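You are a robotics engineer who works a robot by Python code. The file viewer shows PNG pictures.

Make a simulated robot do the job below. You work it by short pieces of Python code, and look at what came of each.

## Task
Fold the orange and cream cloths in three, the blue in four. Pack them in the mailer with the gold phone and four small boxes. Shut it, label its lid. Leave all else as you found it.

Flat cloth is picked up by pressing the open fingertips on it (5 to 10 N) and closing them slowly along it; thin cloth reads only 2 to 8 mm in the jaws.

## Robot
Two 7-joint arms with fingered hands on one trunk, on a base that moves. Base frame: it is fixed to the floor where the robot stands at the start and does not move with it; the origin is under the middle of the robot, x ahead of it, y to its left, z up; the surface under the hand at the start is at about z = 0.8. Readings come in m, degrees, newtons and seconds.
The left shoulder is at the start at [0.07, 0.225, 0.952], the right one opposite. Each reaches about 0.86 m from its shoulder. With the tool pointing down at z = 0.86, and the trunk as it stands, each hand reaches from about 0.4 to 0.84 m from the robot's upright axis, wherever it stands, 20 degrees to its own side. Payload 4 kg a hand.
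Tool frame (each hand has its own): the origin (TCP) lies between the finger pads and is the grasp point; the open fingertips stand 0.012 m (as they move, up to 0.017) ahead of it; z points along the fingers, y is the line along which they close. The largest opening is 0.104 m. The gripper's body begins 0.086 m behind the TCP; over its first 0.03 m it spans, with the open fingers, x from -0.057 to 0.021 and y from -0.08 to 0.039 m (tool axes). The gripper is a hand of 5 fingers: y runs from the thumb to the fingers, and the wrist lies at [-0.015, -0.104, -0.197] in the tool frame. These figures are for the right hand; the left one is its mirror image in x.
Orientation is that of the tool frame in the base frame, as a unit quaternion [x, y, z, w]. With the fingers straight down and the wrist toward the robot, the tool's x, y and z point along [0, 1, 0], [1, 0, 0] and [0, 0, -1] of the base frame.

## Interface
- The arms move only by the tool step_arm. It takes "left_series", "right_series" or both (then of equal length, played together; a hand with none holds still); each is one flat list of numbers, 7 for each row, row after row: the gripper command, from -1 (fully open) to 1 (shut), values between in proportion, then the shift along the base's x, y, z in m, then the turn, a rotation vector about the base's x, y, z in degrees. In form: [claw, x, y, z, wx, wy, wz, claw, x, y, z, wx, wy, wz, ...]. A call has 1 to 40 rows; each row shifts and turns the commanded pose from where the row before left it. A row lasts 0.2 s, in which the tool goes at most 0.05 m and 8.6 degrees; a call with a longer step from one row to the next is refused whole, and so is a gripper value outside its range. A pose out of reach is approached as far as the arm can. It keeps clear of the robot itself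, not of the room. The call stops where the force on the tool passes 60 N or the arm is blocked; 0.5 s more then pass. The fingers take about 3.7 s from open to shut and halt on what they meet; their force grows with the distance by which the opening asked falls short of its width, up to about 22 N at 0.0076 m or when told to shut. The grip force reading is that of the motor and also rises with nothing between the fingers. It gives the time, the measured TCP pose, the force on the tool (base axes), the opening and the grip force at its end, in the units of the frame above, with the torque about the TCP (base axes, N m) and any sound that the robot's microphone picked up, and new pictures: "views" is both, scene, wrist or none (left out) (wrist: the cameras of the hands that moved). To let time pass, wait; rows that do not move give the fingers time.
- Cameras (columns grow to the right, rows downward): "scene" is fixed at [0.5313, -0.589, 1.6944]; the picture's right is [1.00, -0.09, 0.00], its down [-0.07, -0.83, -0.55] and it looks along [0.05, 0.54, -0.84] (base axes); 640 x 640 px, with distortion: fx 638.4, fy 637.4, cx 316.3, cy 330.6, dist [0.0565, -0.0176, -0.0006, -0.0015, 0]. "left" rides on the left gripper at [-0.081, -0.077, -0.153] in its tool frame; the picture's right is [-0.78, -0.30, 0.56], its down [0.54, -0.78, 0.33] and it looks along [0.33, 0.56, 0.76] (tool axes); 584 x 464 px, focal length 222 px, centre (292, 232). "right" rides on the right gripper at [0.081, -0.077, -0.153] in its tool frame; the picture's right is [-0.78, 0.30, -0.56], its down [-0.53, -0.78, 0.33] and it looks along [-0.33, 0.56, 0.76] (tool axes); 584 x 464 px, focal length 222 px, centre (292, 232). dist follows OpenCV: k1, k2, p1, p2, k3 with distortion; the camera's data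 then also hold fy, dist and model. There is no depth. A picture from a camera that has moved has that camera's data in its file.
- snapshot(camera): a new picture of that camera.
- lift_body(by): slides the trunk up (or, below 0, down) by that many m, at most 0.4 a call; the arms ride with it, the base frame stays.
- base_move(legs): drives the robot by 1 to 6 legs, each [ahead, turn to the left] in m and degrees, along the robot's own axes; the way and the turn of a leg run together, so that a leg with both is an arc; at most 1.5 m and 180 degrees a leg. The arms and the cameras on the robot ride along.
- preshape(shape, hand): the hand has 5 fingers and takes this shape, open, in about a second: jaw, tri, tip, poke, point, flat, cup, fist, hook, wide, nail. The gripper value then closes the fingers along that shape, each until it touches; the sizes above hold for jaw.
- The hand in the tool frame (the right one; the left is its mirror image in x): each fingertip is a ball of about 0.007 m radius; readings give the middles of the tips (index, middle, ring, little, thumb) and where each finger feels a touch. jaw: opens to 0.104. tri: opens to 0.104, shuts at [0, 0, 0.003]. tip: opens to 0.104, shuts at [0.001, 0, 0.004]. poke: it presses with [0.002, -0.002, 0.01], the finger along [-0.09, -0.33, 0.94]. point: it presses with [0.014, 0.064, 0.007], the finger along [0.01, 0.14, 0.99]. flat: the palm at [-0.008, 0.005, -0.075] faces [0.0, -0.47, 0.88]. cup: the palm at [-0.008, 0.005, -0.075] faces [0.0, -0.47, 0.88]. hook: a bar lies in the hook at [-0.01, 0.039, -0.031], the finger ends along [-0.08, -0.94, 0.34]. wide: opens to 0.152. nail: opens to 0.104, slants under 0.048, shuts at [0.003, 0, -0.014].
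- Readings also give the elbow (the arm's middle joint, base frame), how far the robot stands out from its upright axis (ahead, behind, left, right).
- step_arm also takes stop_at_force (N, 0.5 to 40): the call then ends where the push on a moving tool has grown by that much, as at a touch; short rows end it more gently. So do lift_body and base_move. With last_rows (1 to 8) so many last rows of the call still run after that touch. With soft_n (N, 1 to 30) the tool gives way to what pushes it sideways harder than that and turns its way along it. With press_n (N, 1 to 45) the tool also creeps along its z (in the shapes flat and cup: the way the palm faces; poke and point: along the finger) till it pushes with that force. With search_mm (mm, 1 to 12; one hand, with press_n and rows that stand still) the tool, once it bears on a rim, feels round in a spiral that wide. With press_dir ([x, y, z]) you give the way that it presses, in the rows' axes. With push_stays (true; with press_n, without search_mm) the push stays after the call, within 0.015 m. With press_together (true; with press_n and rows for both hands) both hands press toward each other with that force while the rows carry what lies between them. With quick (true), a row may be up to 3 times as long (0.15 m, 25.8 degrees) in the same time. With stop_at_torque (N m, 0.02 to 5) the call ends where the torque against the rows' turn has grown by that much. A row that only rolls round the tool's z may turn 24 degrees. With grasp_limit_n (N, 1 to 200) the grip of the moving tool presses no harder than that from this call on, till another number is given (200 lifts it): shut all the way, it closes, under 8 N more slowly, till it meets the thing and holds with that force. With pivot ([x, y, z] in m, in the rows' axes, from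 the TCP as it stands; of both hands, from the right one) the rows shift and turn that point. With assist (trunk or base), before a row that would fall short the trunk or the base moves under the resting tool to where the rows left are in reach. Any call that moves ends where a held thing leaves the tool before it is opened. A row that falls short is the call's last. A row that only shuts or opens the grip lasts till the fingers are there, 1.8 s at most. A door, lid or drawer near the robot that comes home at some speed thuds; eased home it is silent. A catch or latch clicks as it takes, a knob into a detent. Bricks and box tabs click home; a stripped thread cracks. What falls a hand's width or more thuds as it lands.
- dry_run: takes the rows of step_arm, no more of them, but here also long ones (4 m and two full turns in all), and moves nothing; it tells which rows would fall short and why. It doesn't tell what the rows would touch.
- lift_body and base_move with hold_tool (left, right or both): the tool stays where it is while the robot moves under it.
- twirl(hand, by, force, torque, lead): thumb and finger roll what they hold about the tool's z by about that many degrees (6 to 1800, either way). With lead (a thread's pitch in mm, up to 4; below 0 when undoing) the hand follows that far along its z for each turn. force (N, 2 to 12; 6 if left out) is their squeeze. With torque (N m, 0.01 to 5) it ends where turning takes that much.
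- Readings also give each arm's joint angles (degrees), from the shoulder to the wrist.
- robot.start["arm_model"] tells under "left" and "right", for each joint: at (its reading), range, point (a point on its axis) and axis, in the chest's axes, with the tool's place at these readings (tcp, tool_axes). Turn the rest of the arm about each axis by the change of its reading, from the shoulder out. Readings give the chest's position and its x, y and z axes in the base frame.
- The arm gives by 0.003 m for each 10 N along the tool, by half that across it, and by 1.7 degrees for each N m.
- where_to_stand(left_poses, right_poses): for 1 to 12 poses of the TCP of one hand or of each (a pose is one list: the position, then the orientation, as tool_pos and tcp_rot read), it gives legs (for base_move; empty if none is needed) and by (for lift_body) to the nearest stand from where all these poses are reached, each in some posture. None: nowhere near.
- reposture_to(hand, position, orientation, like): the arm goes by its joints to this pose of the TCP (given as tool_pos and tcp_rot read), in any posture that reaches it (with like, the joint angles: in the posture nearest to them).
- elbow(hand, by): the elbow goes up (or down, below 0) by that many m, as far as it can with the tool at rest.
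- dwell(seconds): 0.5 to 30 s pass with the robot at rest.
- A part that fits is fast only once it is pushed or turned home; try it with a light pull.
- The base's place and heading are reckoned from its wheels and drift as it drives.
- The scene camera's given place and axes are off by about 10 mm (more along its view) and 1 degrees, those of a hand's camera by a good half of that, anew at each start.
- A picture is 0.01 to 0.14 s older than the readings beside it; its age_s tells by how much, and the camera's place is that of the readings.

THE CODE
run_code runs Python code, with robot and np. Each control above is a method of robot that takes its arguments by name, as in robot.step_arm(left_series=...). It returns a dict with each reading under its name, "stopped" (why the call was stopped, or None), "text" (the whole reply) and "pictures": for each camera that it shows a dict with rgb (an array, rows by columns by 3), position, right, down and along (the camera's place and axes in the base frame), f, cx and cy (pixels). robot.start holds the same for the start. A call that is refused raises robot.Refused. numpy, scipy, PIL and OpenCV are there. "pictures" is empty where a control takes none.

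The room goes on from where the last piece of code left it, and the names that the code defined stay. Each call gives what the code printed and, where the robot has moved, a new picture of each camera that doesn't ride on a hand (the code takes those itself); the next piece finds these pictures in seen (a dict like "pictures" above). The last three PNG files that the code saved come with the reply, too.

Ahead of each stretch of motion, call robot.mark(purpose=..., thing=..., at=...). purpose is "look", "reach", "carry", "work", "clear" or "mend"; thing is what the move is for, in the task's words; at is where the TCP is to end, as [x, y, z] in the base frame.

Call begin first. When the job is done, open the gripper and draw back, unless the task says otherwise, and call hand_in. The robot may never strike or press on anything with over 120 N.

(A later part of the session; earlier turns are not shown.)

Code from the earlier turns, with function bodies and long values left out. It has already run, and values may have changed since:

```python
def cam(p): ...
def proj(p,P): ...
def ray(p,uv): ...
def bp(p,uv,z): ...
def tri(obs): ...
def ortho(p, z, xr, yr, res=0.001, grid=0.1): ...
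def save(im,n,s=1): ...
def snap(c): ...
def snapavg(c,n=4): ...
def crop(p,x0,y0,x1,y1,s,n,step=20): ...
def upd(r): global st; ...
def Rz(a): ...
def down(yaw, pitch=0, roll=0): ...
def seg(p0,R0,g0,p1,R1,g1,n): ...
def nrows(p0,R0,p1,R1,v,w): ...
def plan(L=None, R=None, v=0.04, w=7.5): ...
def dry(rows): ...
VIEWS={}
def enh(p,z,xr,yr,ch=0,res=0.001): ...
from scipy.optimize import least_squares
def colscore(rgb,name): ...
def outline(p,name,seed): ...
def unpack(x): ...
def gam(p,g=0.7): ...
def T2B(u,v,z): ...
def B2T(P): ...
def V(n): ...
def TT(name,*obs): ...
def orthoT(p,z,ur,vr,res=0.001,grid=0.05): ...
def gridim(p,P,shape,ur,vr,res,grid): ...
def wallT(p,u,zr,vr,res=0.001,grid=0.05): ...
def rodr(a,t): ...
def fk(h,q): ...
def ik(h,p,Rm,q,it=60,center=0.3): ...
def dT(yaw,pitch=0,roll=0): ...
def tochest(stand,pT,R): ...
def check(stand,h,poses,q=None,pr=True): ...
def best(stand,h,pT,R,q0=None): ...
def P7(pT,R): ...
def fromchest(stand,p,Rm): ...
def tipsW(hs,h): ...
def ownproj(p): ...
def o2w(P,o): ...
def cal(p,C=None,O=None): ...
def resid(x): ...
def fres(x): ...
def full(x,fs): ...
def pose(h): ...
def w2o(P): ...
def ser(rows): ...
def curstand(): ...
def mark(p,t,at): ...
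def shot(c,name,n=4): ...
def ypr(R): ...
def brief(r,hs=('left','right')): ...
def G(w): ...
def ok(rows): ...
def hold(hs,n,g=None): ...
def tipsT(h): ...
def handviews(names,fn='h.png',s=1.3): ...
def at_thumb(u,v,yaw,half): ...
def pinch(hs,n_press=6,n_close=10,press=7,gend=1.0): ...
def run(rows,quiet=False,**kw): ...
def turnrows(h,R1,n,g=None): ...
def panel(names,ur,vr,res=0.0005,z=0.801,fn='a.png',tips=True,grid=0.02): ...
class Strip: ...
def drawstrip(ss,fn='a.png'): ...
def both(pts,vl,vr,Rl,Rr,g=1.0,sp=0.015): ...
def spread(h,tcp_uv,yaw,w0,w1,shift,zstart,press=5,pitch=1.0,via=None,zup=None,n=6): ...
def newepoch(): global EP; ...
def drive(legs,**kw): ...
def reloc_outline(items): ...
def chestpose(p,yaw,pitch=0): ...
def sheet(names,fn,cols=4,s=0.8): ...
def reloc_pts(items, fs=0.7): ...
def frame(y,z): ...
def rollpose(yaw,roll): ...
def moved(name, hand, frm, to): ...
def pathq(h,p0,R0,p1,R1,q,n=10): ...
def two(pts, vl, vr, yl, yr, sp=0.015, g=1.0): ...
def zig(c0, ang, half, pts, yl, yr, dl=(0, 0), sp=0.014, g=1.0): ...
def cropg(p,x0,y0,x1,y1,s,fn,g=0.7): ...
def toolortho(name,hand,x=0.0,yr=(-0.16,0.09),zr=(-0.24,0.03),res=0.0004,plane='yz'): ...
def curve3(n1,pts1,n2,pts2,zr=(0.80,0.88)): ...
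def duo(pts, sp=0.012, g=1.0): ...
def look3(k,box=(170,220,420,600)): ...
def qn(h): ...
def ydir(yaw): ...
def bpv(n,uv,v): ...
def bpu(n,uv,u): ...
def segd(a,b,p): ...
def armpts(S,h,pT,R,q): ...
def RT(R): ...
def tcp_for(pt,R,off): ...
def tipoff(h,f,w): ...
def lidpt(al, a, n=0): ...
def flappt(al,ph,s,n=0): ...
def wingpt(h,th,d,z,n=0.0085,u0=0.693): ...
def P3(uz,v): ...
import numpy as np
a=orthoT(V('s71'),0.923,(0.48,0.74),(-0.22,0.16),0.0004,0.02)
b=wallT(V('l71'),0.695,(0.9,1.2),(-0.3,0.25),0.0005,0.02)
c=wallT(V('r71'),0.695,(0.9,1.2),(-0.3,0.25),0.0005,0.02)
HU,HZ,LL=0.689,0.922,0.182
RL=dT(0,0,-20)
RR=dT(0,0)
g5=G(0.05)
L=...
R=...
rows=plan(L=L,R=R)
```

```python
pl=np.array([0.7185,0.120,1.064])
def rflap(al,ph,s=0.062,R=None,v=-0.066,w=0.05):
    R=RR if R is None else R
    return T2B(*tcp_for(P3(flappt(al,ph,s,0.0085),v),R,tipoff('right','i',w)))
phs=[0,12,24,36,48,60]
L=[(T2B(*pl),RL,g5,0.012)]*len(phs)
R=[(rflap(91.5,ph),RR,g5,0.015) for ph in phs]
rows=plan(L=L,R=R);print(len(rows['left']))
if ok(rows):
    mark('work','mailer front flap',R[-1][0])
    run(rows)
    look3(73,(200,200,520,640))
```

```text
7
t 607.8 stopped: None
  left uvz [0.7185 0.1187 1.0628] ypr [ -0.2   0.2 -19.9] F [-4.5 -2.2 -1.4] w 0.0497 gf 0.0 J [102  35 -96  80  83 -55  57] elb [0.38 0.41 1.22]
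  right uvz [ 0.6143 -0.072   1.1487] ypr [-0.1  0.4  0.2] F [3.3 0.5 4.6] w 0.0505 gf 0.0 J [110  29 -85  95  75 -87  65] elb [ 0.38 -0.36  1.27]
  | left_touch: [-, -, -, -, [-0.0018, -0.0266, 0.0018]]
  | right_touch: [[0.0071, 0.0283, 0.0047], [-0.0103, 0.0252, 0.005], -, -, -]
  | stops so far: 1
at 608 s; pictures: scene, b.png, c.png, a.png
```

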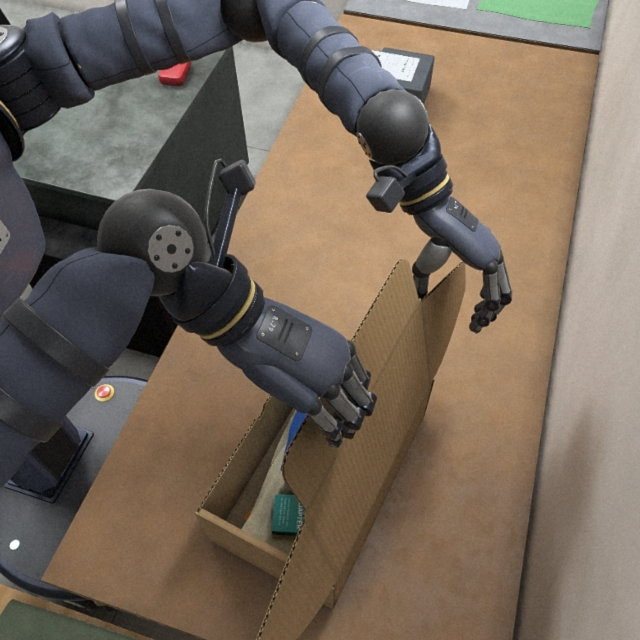

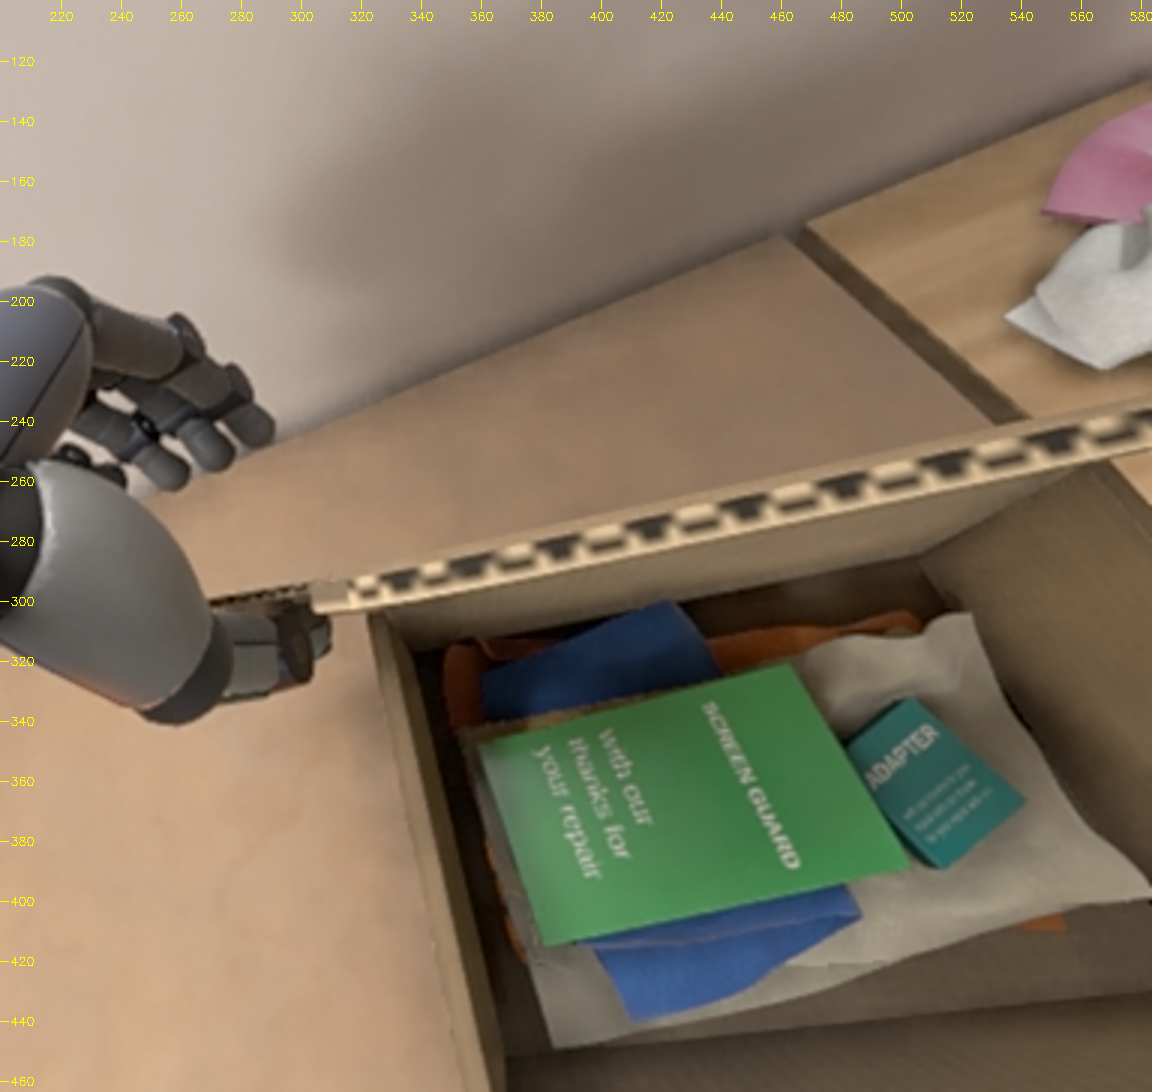

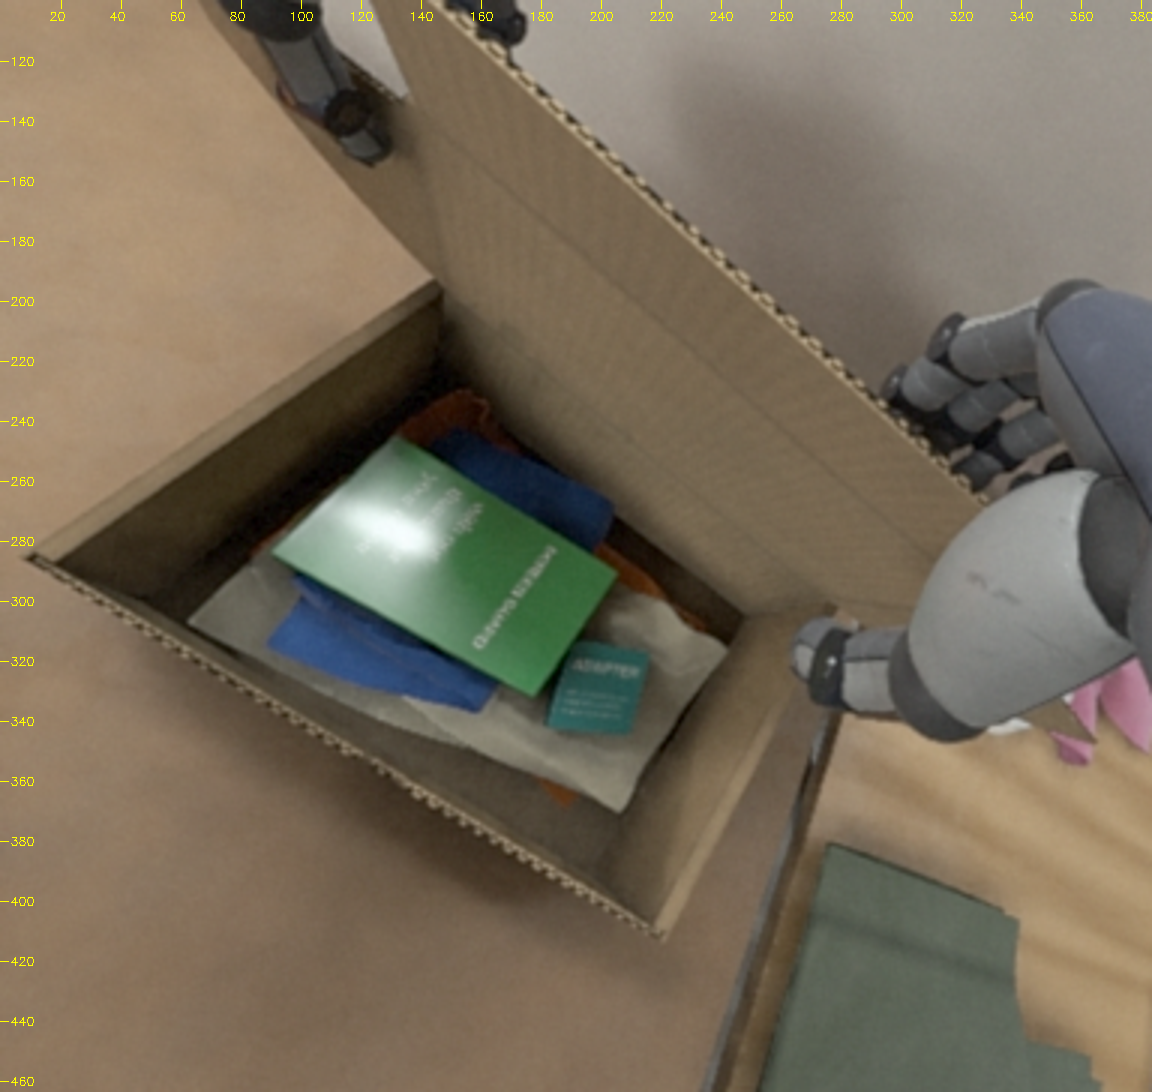

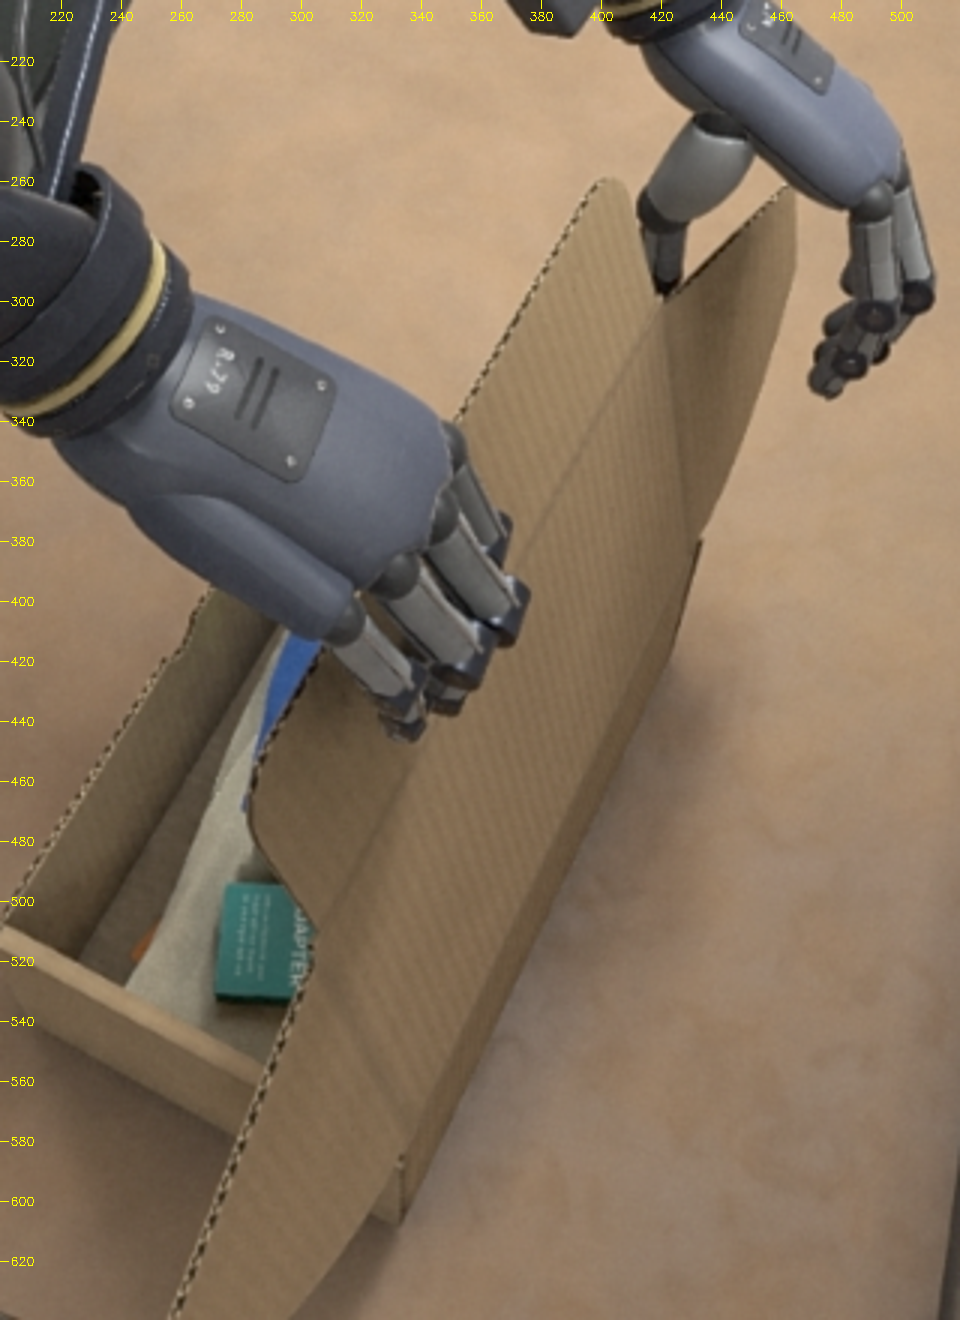

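```python
cropg(VIEWS['s73'],180,380,480,640,4,'a.png',0.8)
cropg(VIEWS['r73'],0,0,584,464,2,'b.png',0.75)
cropg(VIEWS['l73'],0,0,584,464,2,'c.png',0.75)
r=robot.dwell(seconds=0.5) if False else None
```

```text
at 608 s; pictures: a.png, b.png, c.png
```

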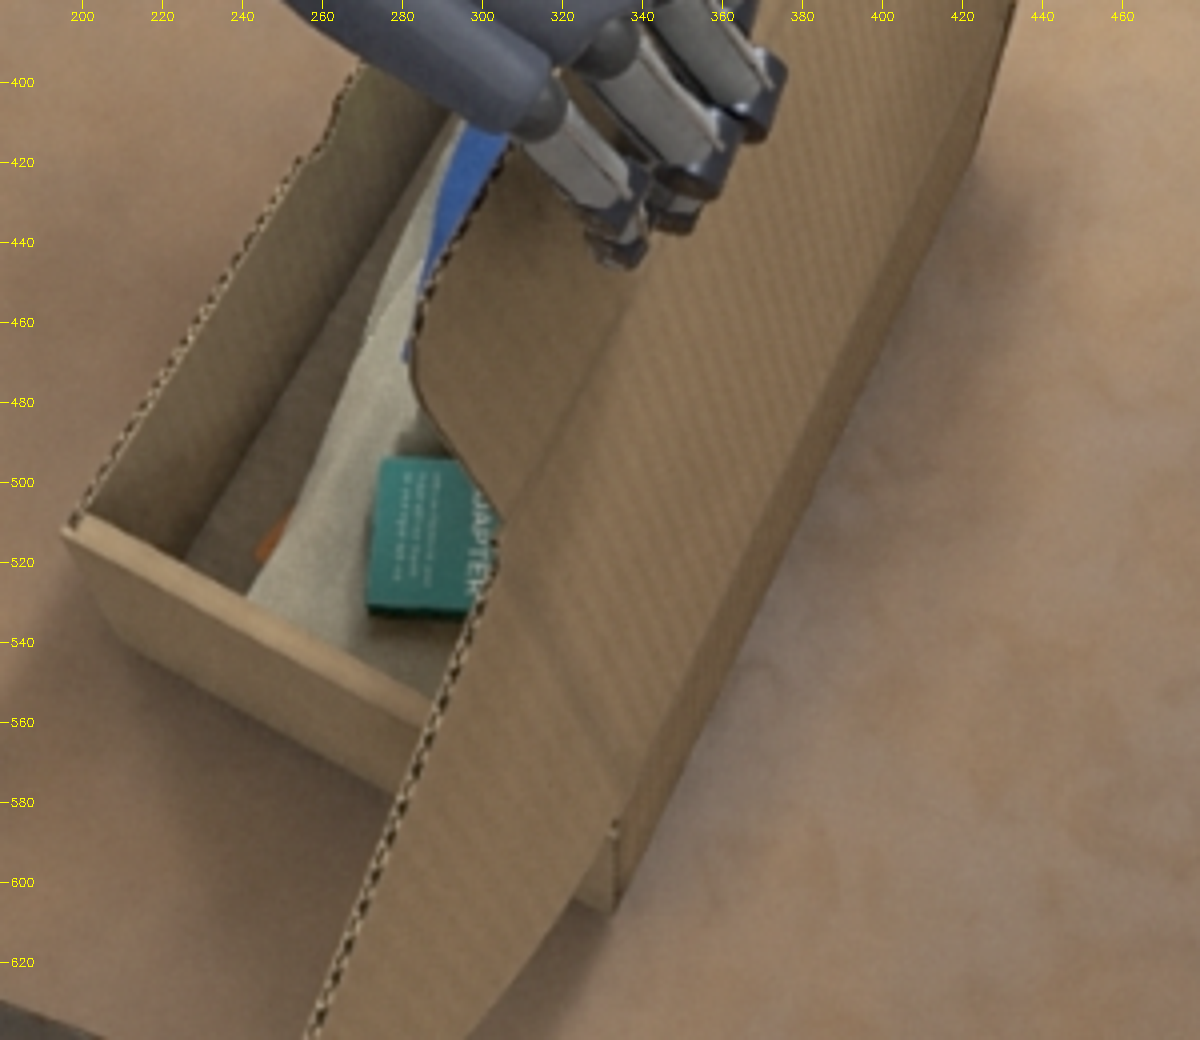

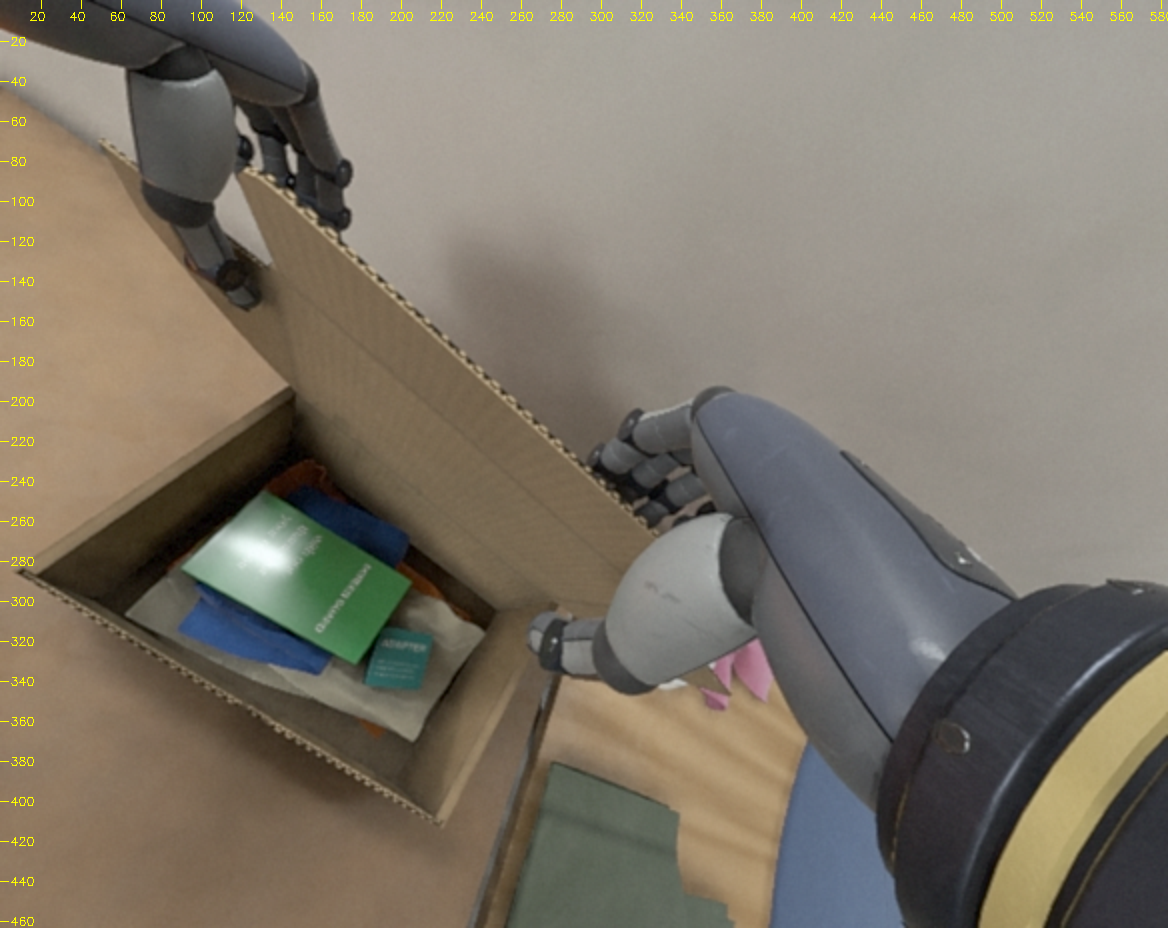

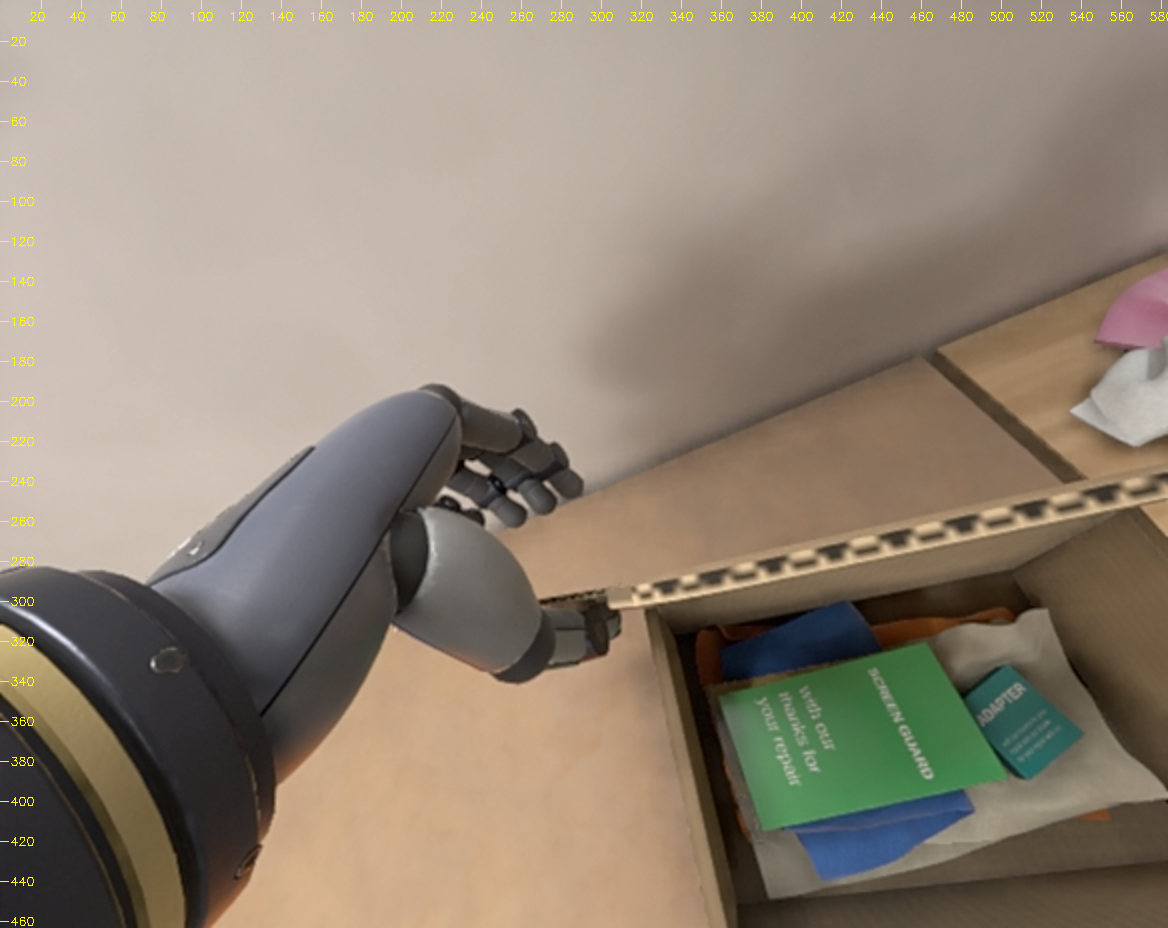

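```python
from PIL import Image, ImageDraw
BX=dict(u=0.689,v=-0.0305,yaw=0.0,al=92.5,ph=0.0,wl=0.0,wr=0.0)
def b2T(p,B=None):
    B=BX if B is None else B;c,s=np.cos(np.radians(B['yaw'])),np.sin(np.radians(B['yaw']));p=np.array(p,float)
    return np.array([B['u']+c*p[0]-s*p[1],B['v']+s*p[0]+c*p[1],p[2]])
def lidP(a,y,n=0,B=None):
    B=BX if B is None else B;c,s=np.cos(np.radians(B['al'])),np.sin(np.radians(B['al']));return b2T([-a*c+n*s,y,HZ+a*s+n*c],B)
def flapP(s,y,n=0,B=None):
    B=BX if B is None else B;t=np.radians(B['ph']);return lidP(LL+s*np.cos(t)+n*np.sin(t),y,-s*np.sin(t)+n*np.cos(t),B)
def wingP(sg,a,d,n=0,B=None):
    B=BX if B is None else B;t=np.radians(B['wl'] if sg>0 else B['wr']);return lidP(a,sg*(0.137+d*np.cos(t)+n*np.sin(t)),-d*np.sin(t)+n*np.cos(t),B)
MP={'FL':lambda B:b2T([-0.1845,0.148,0.925],B),'FR':lambda B:b2T([-0.1855,-0.149,0.924],B),'BL':lambda B:b2T([0.001,0.148,0.924],B),'BR':lambda B:b2T([0.001,-0.149,0.924],B),
 'FRb':lambda B:b2T([-0.1855,-0.149,0.7998],B),'BRb':lambda B:b2T([0.001,-0.149,0.7998],B),'FLb':lambda B:b2T([-0.1845,0.148,0.7998],B),
 'cL':lambda B:lidP(LL,0.137,0,B),'cR':lambda B:lidP(LL,-0.137,0,B),'fL':lambda B:lidP(LL,0.131,0,B),'fR':lambda B:lidP(LL,-0.131,0,B),
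 'wLt':lambda B:wingP(1,0.136,0.114,0,B),'wLb':lambda B:wingP(1,0.078,0.114,0,B),'wRt':lambda B:wingP(-1,0.136,0.114,0,B),'wRb':lambda B:wingP(-1,0.078,0.114,0,B)}
def medges(B):
    E=[[MP[k](B) for k in('BL','FL','FR','BR','BL')],[MP[k](B) for k in('FL','FLb','FRb','FR')],[MP[k](B) for k in('FRb','BRb','BR')]]
    E.append([lidP(0,0.137,0,B),lidP(LL,0.137,0,B),lidP(LL,-0.137,0,B),lidP(0,-0.137,0,B)])
    arc=[(0.061+0.02*np.sin(t),0.109+0.02*np.cos(t)) for t in np.linspace(0,np.pi/2,5)]
    E.append([flapP(0,0.131,0,B)]+[flapP(s,y,0,B) for s,y in arc]+[flapP(s,-y,0,B) for s,y in arc[::-1]]+[flapP(0,-0.131,0,B)])
    for sg in(1,-1): E.append([wingP(sg,a,d,0,B) for a,d in[(0.177,0),(0.136,0.114),(0.078,0.114),(0.052,0.093),(0.026,0.065),(0.009,0.035),(0.001,0.008)]])
    return E
def overlay(n,box,sc,fn,B=None,gm=0.8):
    B=BX if B is None else B;x0,y0,x1,y1=box
    a=(255*(VIEWS[n]['rgb'][y0:y1,x0:x1]/255.)**gm).astype('uint8');im=Image.fromarray(a).resize(((x1-x0)*sc,(y1-y0)*sc),Image.BICUBIC);d=ImageDraw.Draw(im);C=V(n)
    for e in medges(B):
        pts=np.concatenate([np.linspace(e[i],e[i+1],6) for i in range(len(e)-1)]);PB=np.array([T2B(*p) for p in pts]);uv=proj(C,PB)
        okk=(PB-C['position'])@np.array(C['along'])>0.02
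        for i in range(len(uv)-1):
            if okk[i] and okk[i+1]: d.line([tuple((uv[j]-[x0,y0]+0.5)*sc) for j in(i,i+1)],fill=(0,255,255),width=1)
    for x in range((x0+19)//20*20,x1,20): d.text(((x-x0)*sc,0),str(x),fill=(255,255,0))
    for y in range((y0+19)//20*20,y1,20): d.text((0,(y-y0)*sc),str(y),fill=(255,255,0))
    im.save(fn)
def fitbox(obs,free,lines=()):
    # obs: (view,name,uv); lines: (view,fn_a,fn_b,uv): pixel lies on the projected line a-b
    C={n:V(n) for n in set([o[0] for o in obs]+[l[0] for l in lines])}
    def res(x):
        B=dict(BX);B.update(zip(free,x));out=[]
        for n,k,uv in obs: out+=list(proj(C[n],[T2B(*MP[k](B))])[0]-uv)
        for n,fa,fb,uv in lines:
            q=proj(C[n],np.array([T2B(*p) for p in np.linspace(fa(B),fb(B),12)]));i=min(np.argmin(np.linalg.norm(q-uv,axis=1)),10);e=q[i+1]-q[i];e/=np.linalg.norm(e);w=np.array(uv)-q[i];out.append(e[0]*w[1]-e[1]*w[0])
        return np.array(out)
    s=least_squares(res,[BX[k] for k in free],loss='soft_l1',f_scale=1,x_scale=[0.01 if k in'uv' else 3 for k in free]);BX.update(zip(free,s.x))
    print({k:round(float(v),4) for k,v in BX.items()},'res',s.fun.round(1))
fa=lambda B:flapP(0.081,0.109,0,B);fb=lambda B:flapP(0.081,-0.109,0,B)
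print(type(V('s73')),list(V('s73').keys()))
BX.update(yaw=-8,al=80,ph=10)
fitbox([('s73','FR',(194.7,513)),('s73','BRb',(333,607.5)),('s73','BL',(433.7,380)),('s73','fR',(305.3,510)),('s73','fL',(420,299.5)),('s73','wLt',(461.3,261)),('s73','wLb',(465.3,287)),
 ('r73','FL',(9,285)),('r73','FR',(221,412.5)),('r73','wLt',(49.5,70)),('l73','cL',(304,301))],['u','v','yaw','al','ph','wl'],
 [('s73',fa,fb,(380,288.5)),('s73',fa,fb,(300,427)),('r73',fa,fb,(200,149.5)),('l73',fa,fb,(480,262.5))])
overlay('s73',(180,230,500,640),3,'a.png');overlay('r73',(0,40,384,464),3,'b.png');overlay('l73',(200,180,584,464),3,'c.png')
```

```text
<class 'dict'> ['position', 'right', 'down', 'along', 'f', 'cx', 'cy', 'fy', 'dist', 'model', 'age_s', 'rgb', 'ep', 'hands']
{'u': 0.6969, 'v': -0.0386, 'yaw': -9.6638, 'al': 77.2669, 'ph': 3.4324, 'wl': -4.5638, 'wr': 0.0} res [ 0.7 -0.3  0.9  2.2  0.8  0.9 -0.5 -0.6 -4.   3.8  2.4 -1.7 -0.   3.  -2.1  0.4 -0.7  0.4 -2.4 -2.5  5.  -3.1  2.1  1.5  1.  -0.8]
at 608 s; pictures: a.png, b.png, c.png
```

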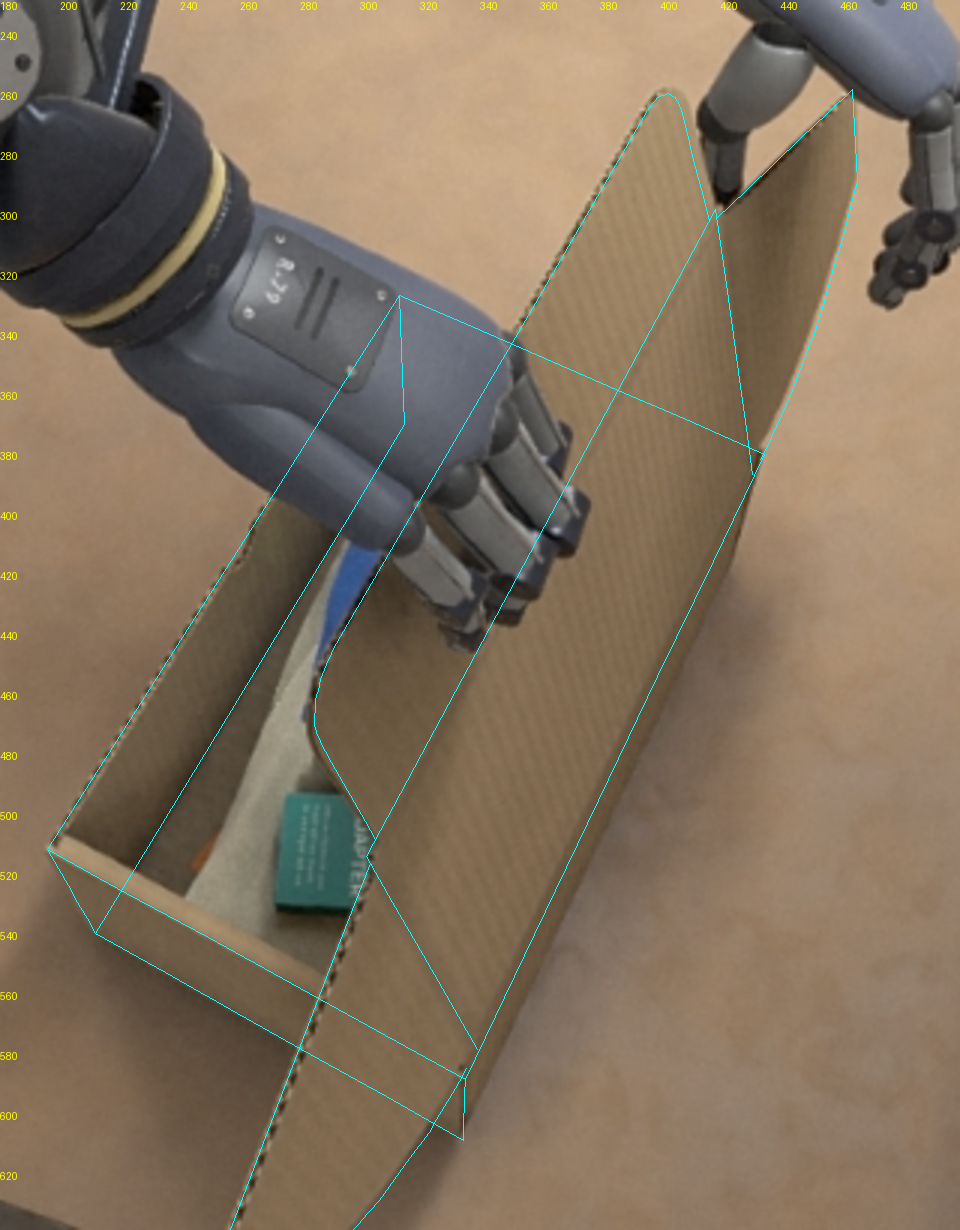

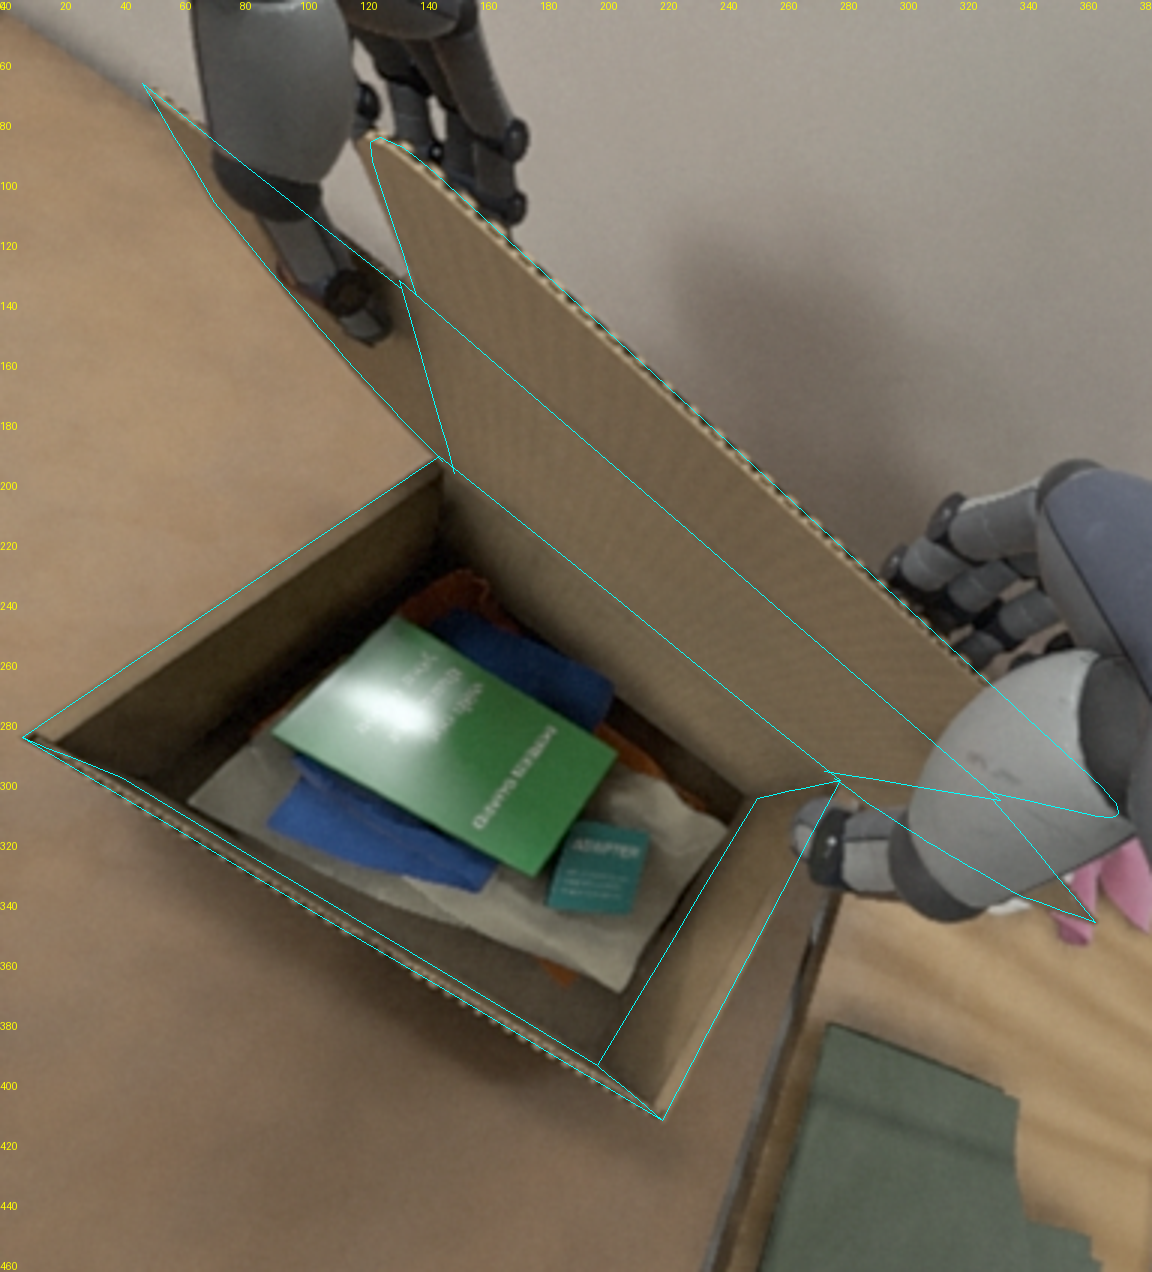

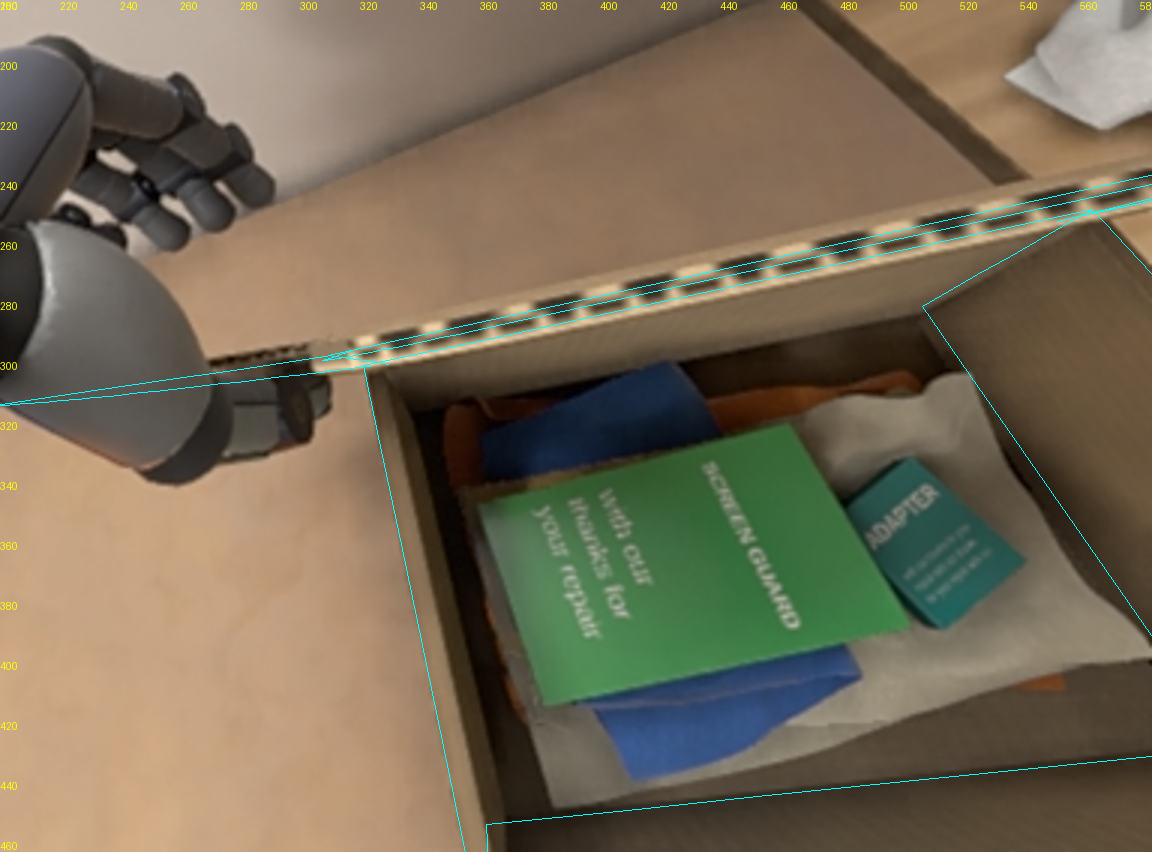

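```python
Bt=dict(BX,al=95,ph=0,wl=0)
yw=BX['yaw']
RR=dT(yw,0);RL2=dT(yw,3,-4)
pr=tcp_for(flapP(0.060,-0.028,0.0085,Bt),RR,tipoff('right','i',0.05))
pl=tcp_for(wingP(1,0.105,0.092,0.016,Bt),RL2,tipoff('left','i',0.05))
print(pr,pl)
L=[(T2B(0.728,0.16,1.05),dT(-5,1,-12),g5,0.02),(T2B(*pl),RL2,g5,0.02)]
R=[(T2B(0.652,-0.071,1.162),dT(-5,0),g5,0.02),(T2B(*pr),RR,g5,0.02)]
rows=plan(L=L,R=R);print(len(rows['left']))
if ok(rows):
    mark('mend','mailer lid',T2B(*pr))
    run(rows)
    shot('scene','s74');shot('left','l74');shot('right','r74')
    Bt=dict(BX,al=88,ph=0,wl=0)
    overlay('s74',(180,230,500,640),3,'a.png',Bt);overlay('r74',(0,40,384,464),3,'b.png',Bt);overlay('l74',(200,100,584,464),3,'c.png',Bt)
```

```text
[ 0.6888 -0.0717  1.1663] [0.7294 0.1944 1.0271]
6
t 609.7 stopped: None
  left uvz [0.7301 0.1957 1.0281] ypr [-9.5  2.8 -4.4] F [-0.5 -1.3  0.1] w 0.0493 gf 0.0 J [ 102   39 -100   79   80  -54   38] elb [0.37 0.43 1.22]
  right uvz [ 0.6889 -0.0722  1.1645] ypr [-9.2 -0.6 -0.3] F [-1.9  0.4  0.9] w 0.049 gf 0.1 J [111  19 -87  72  74 -88  60] elb [ 0.4  -0.3   1.28]
  | stops so far: 1
at 610 s; pictures: scene, a.png, b.png, c.png
```

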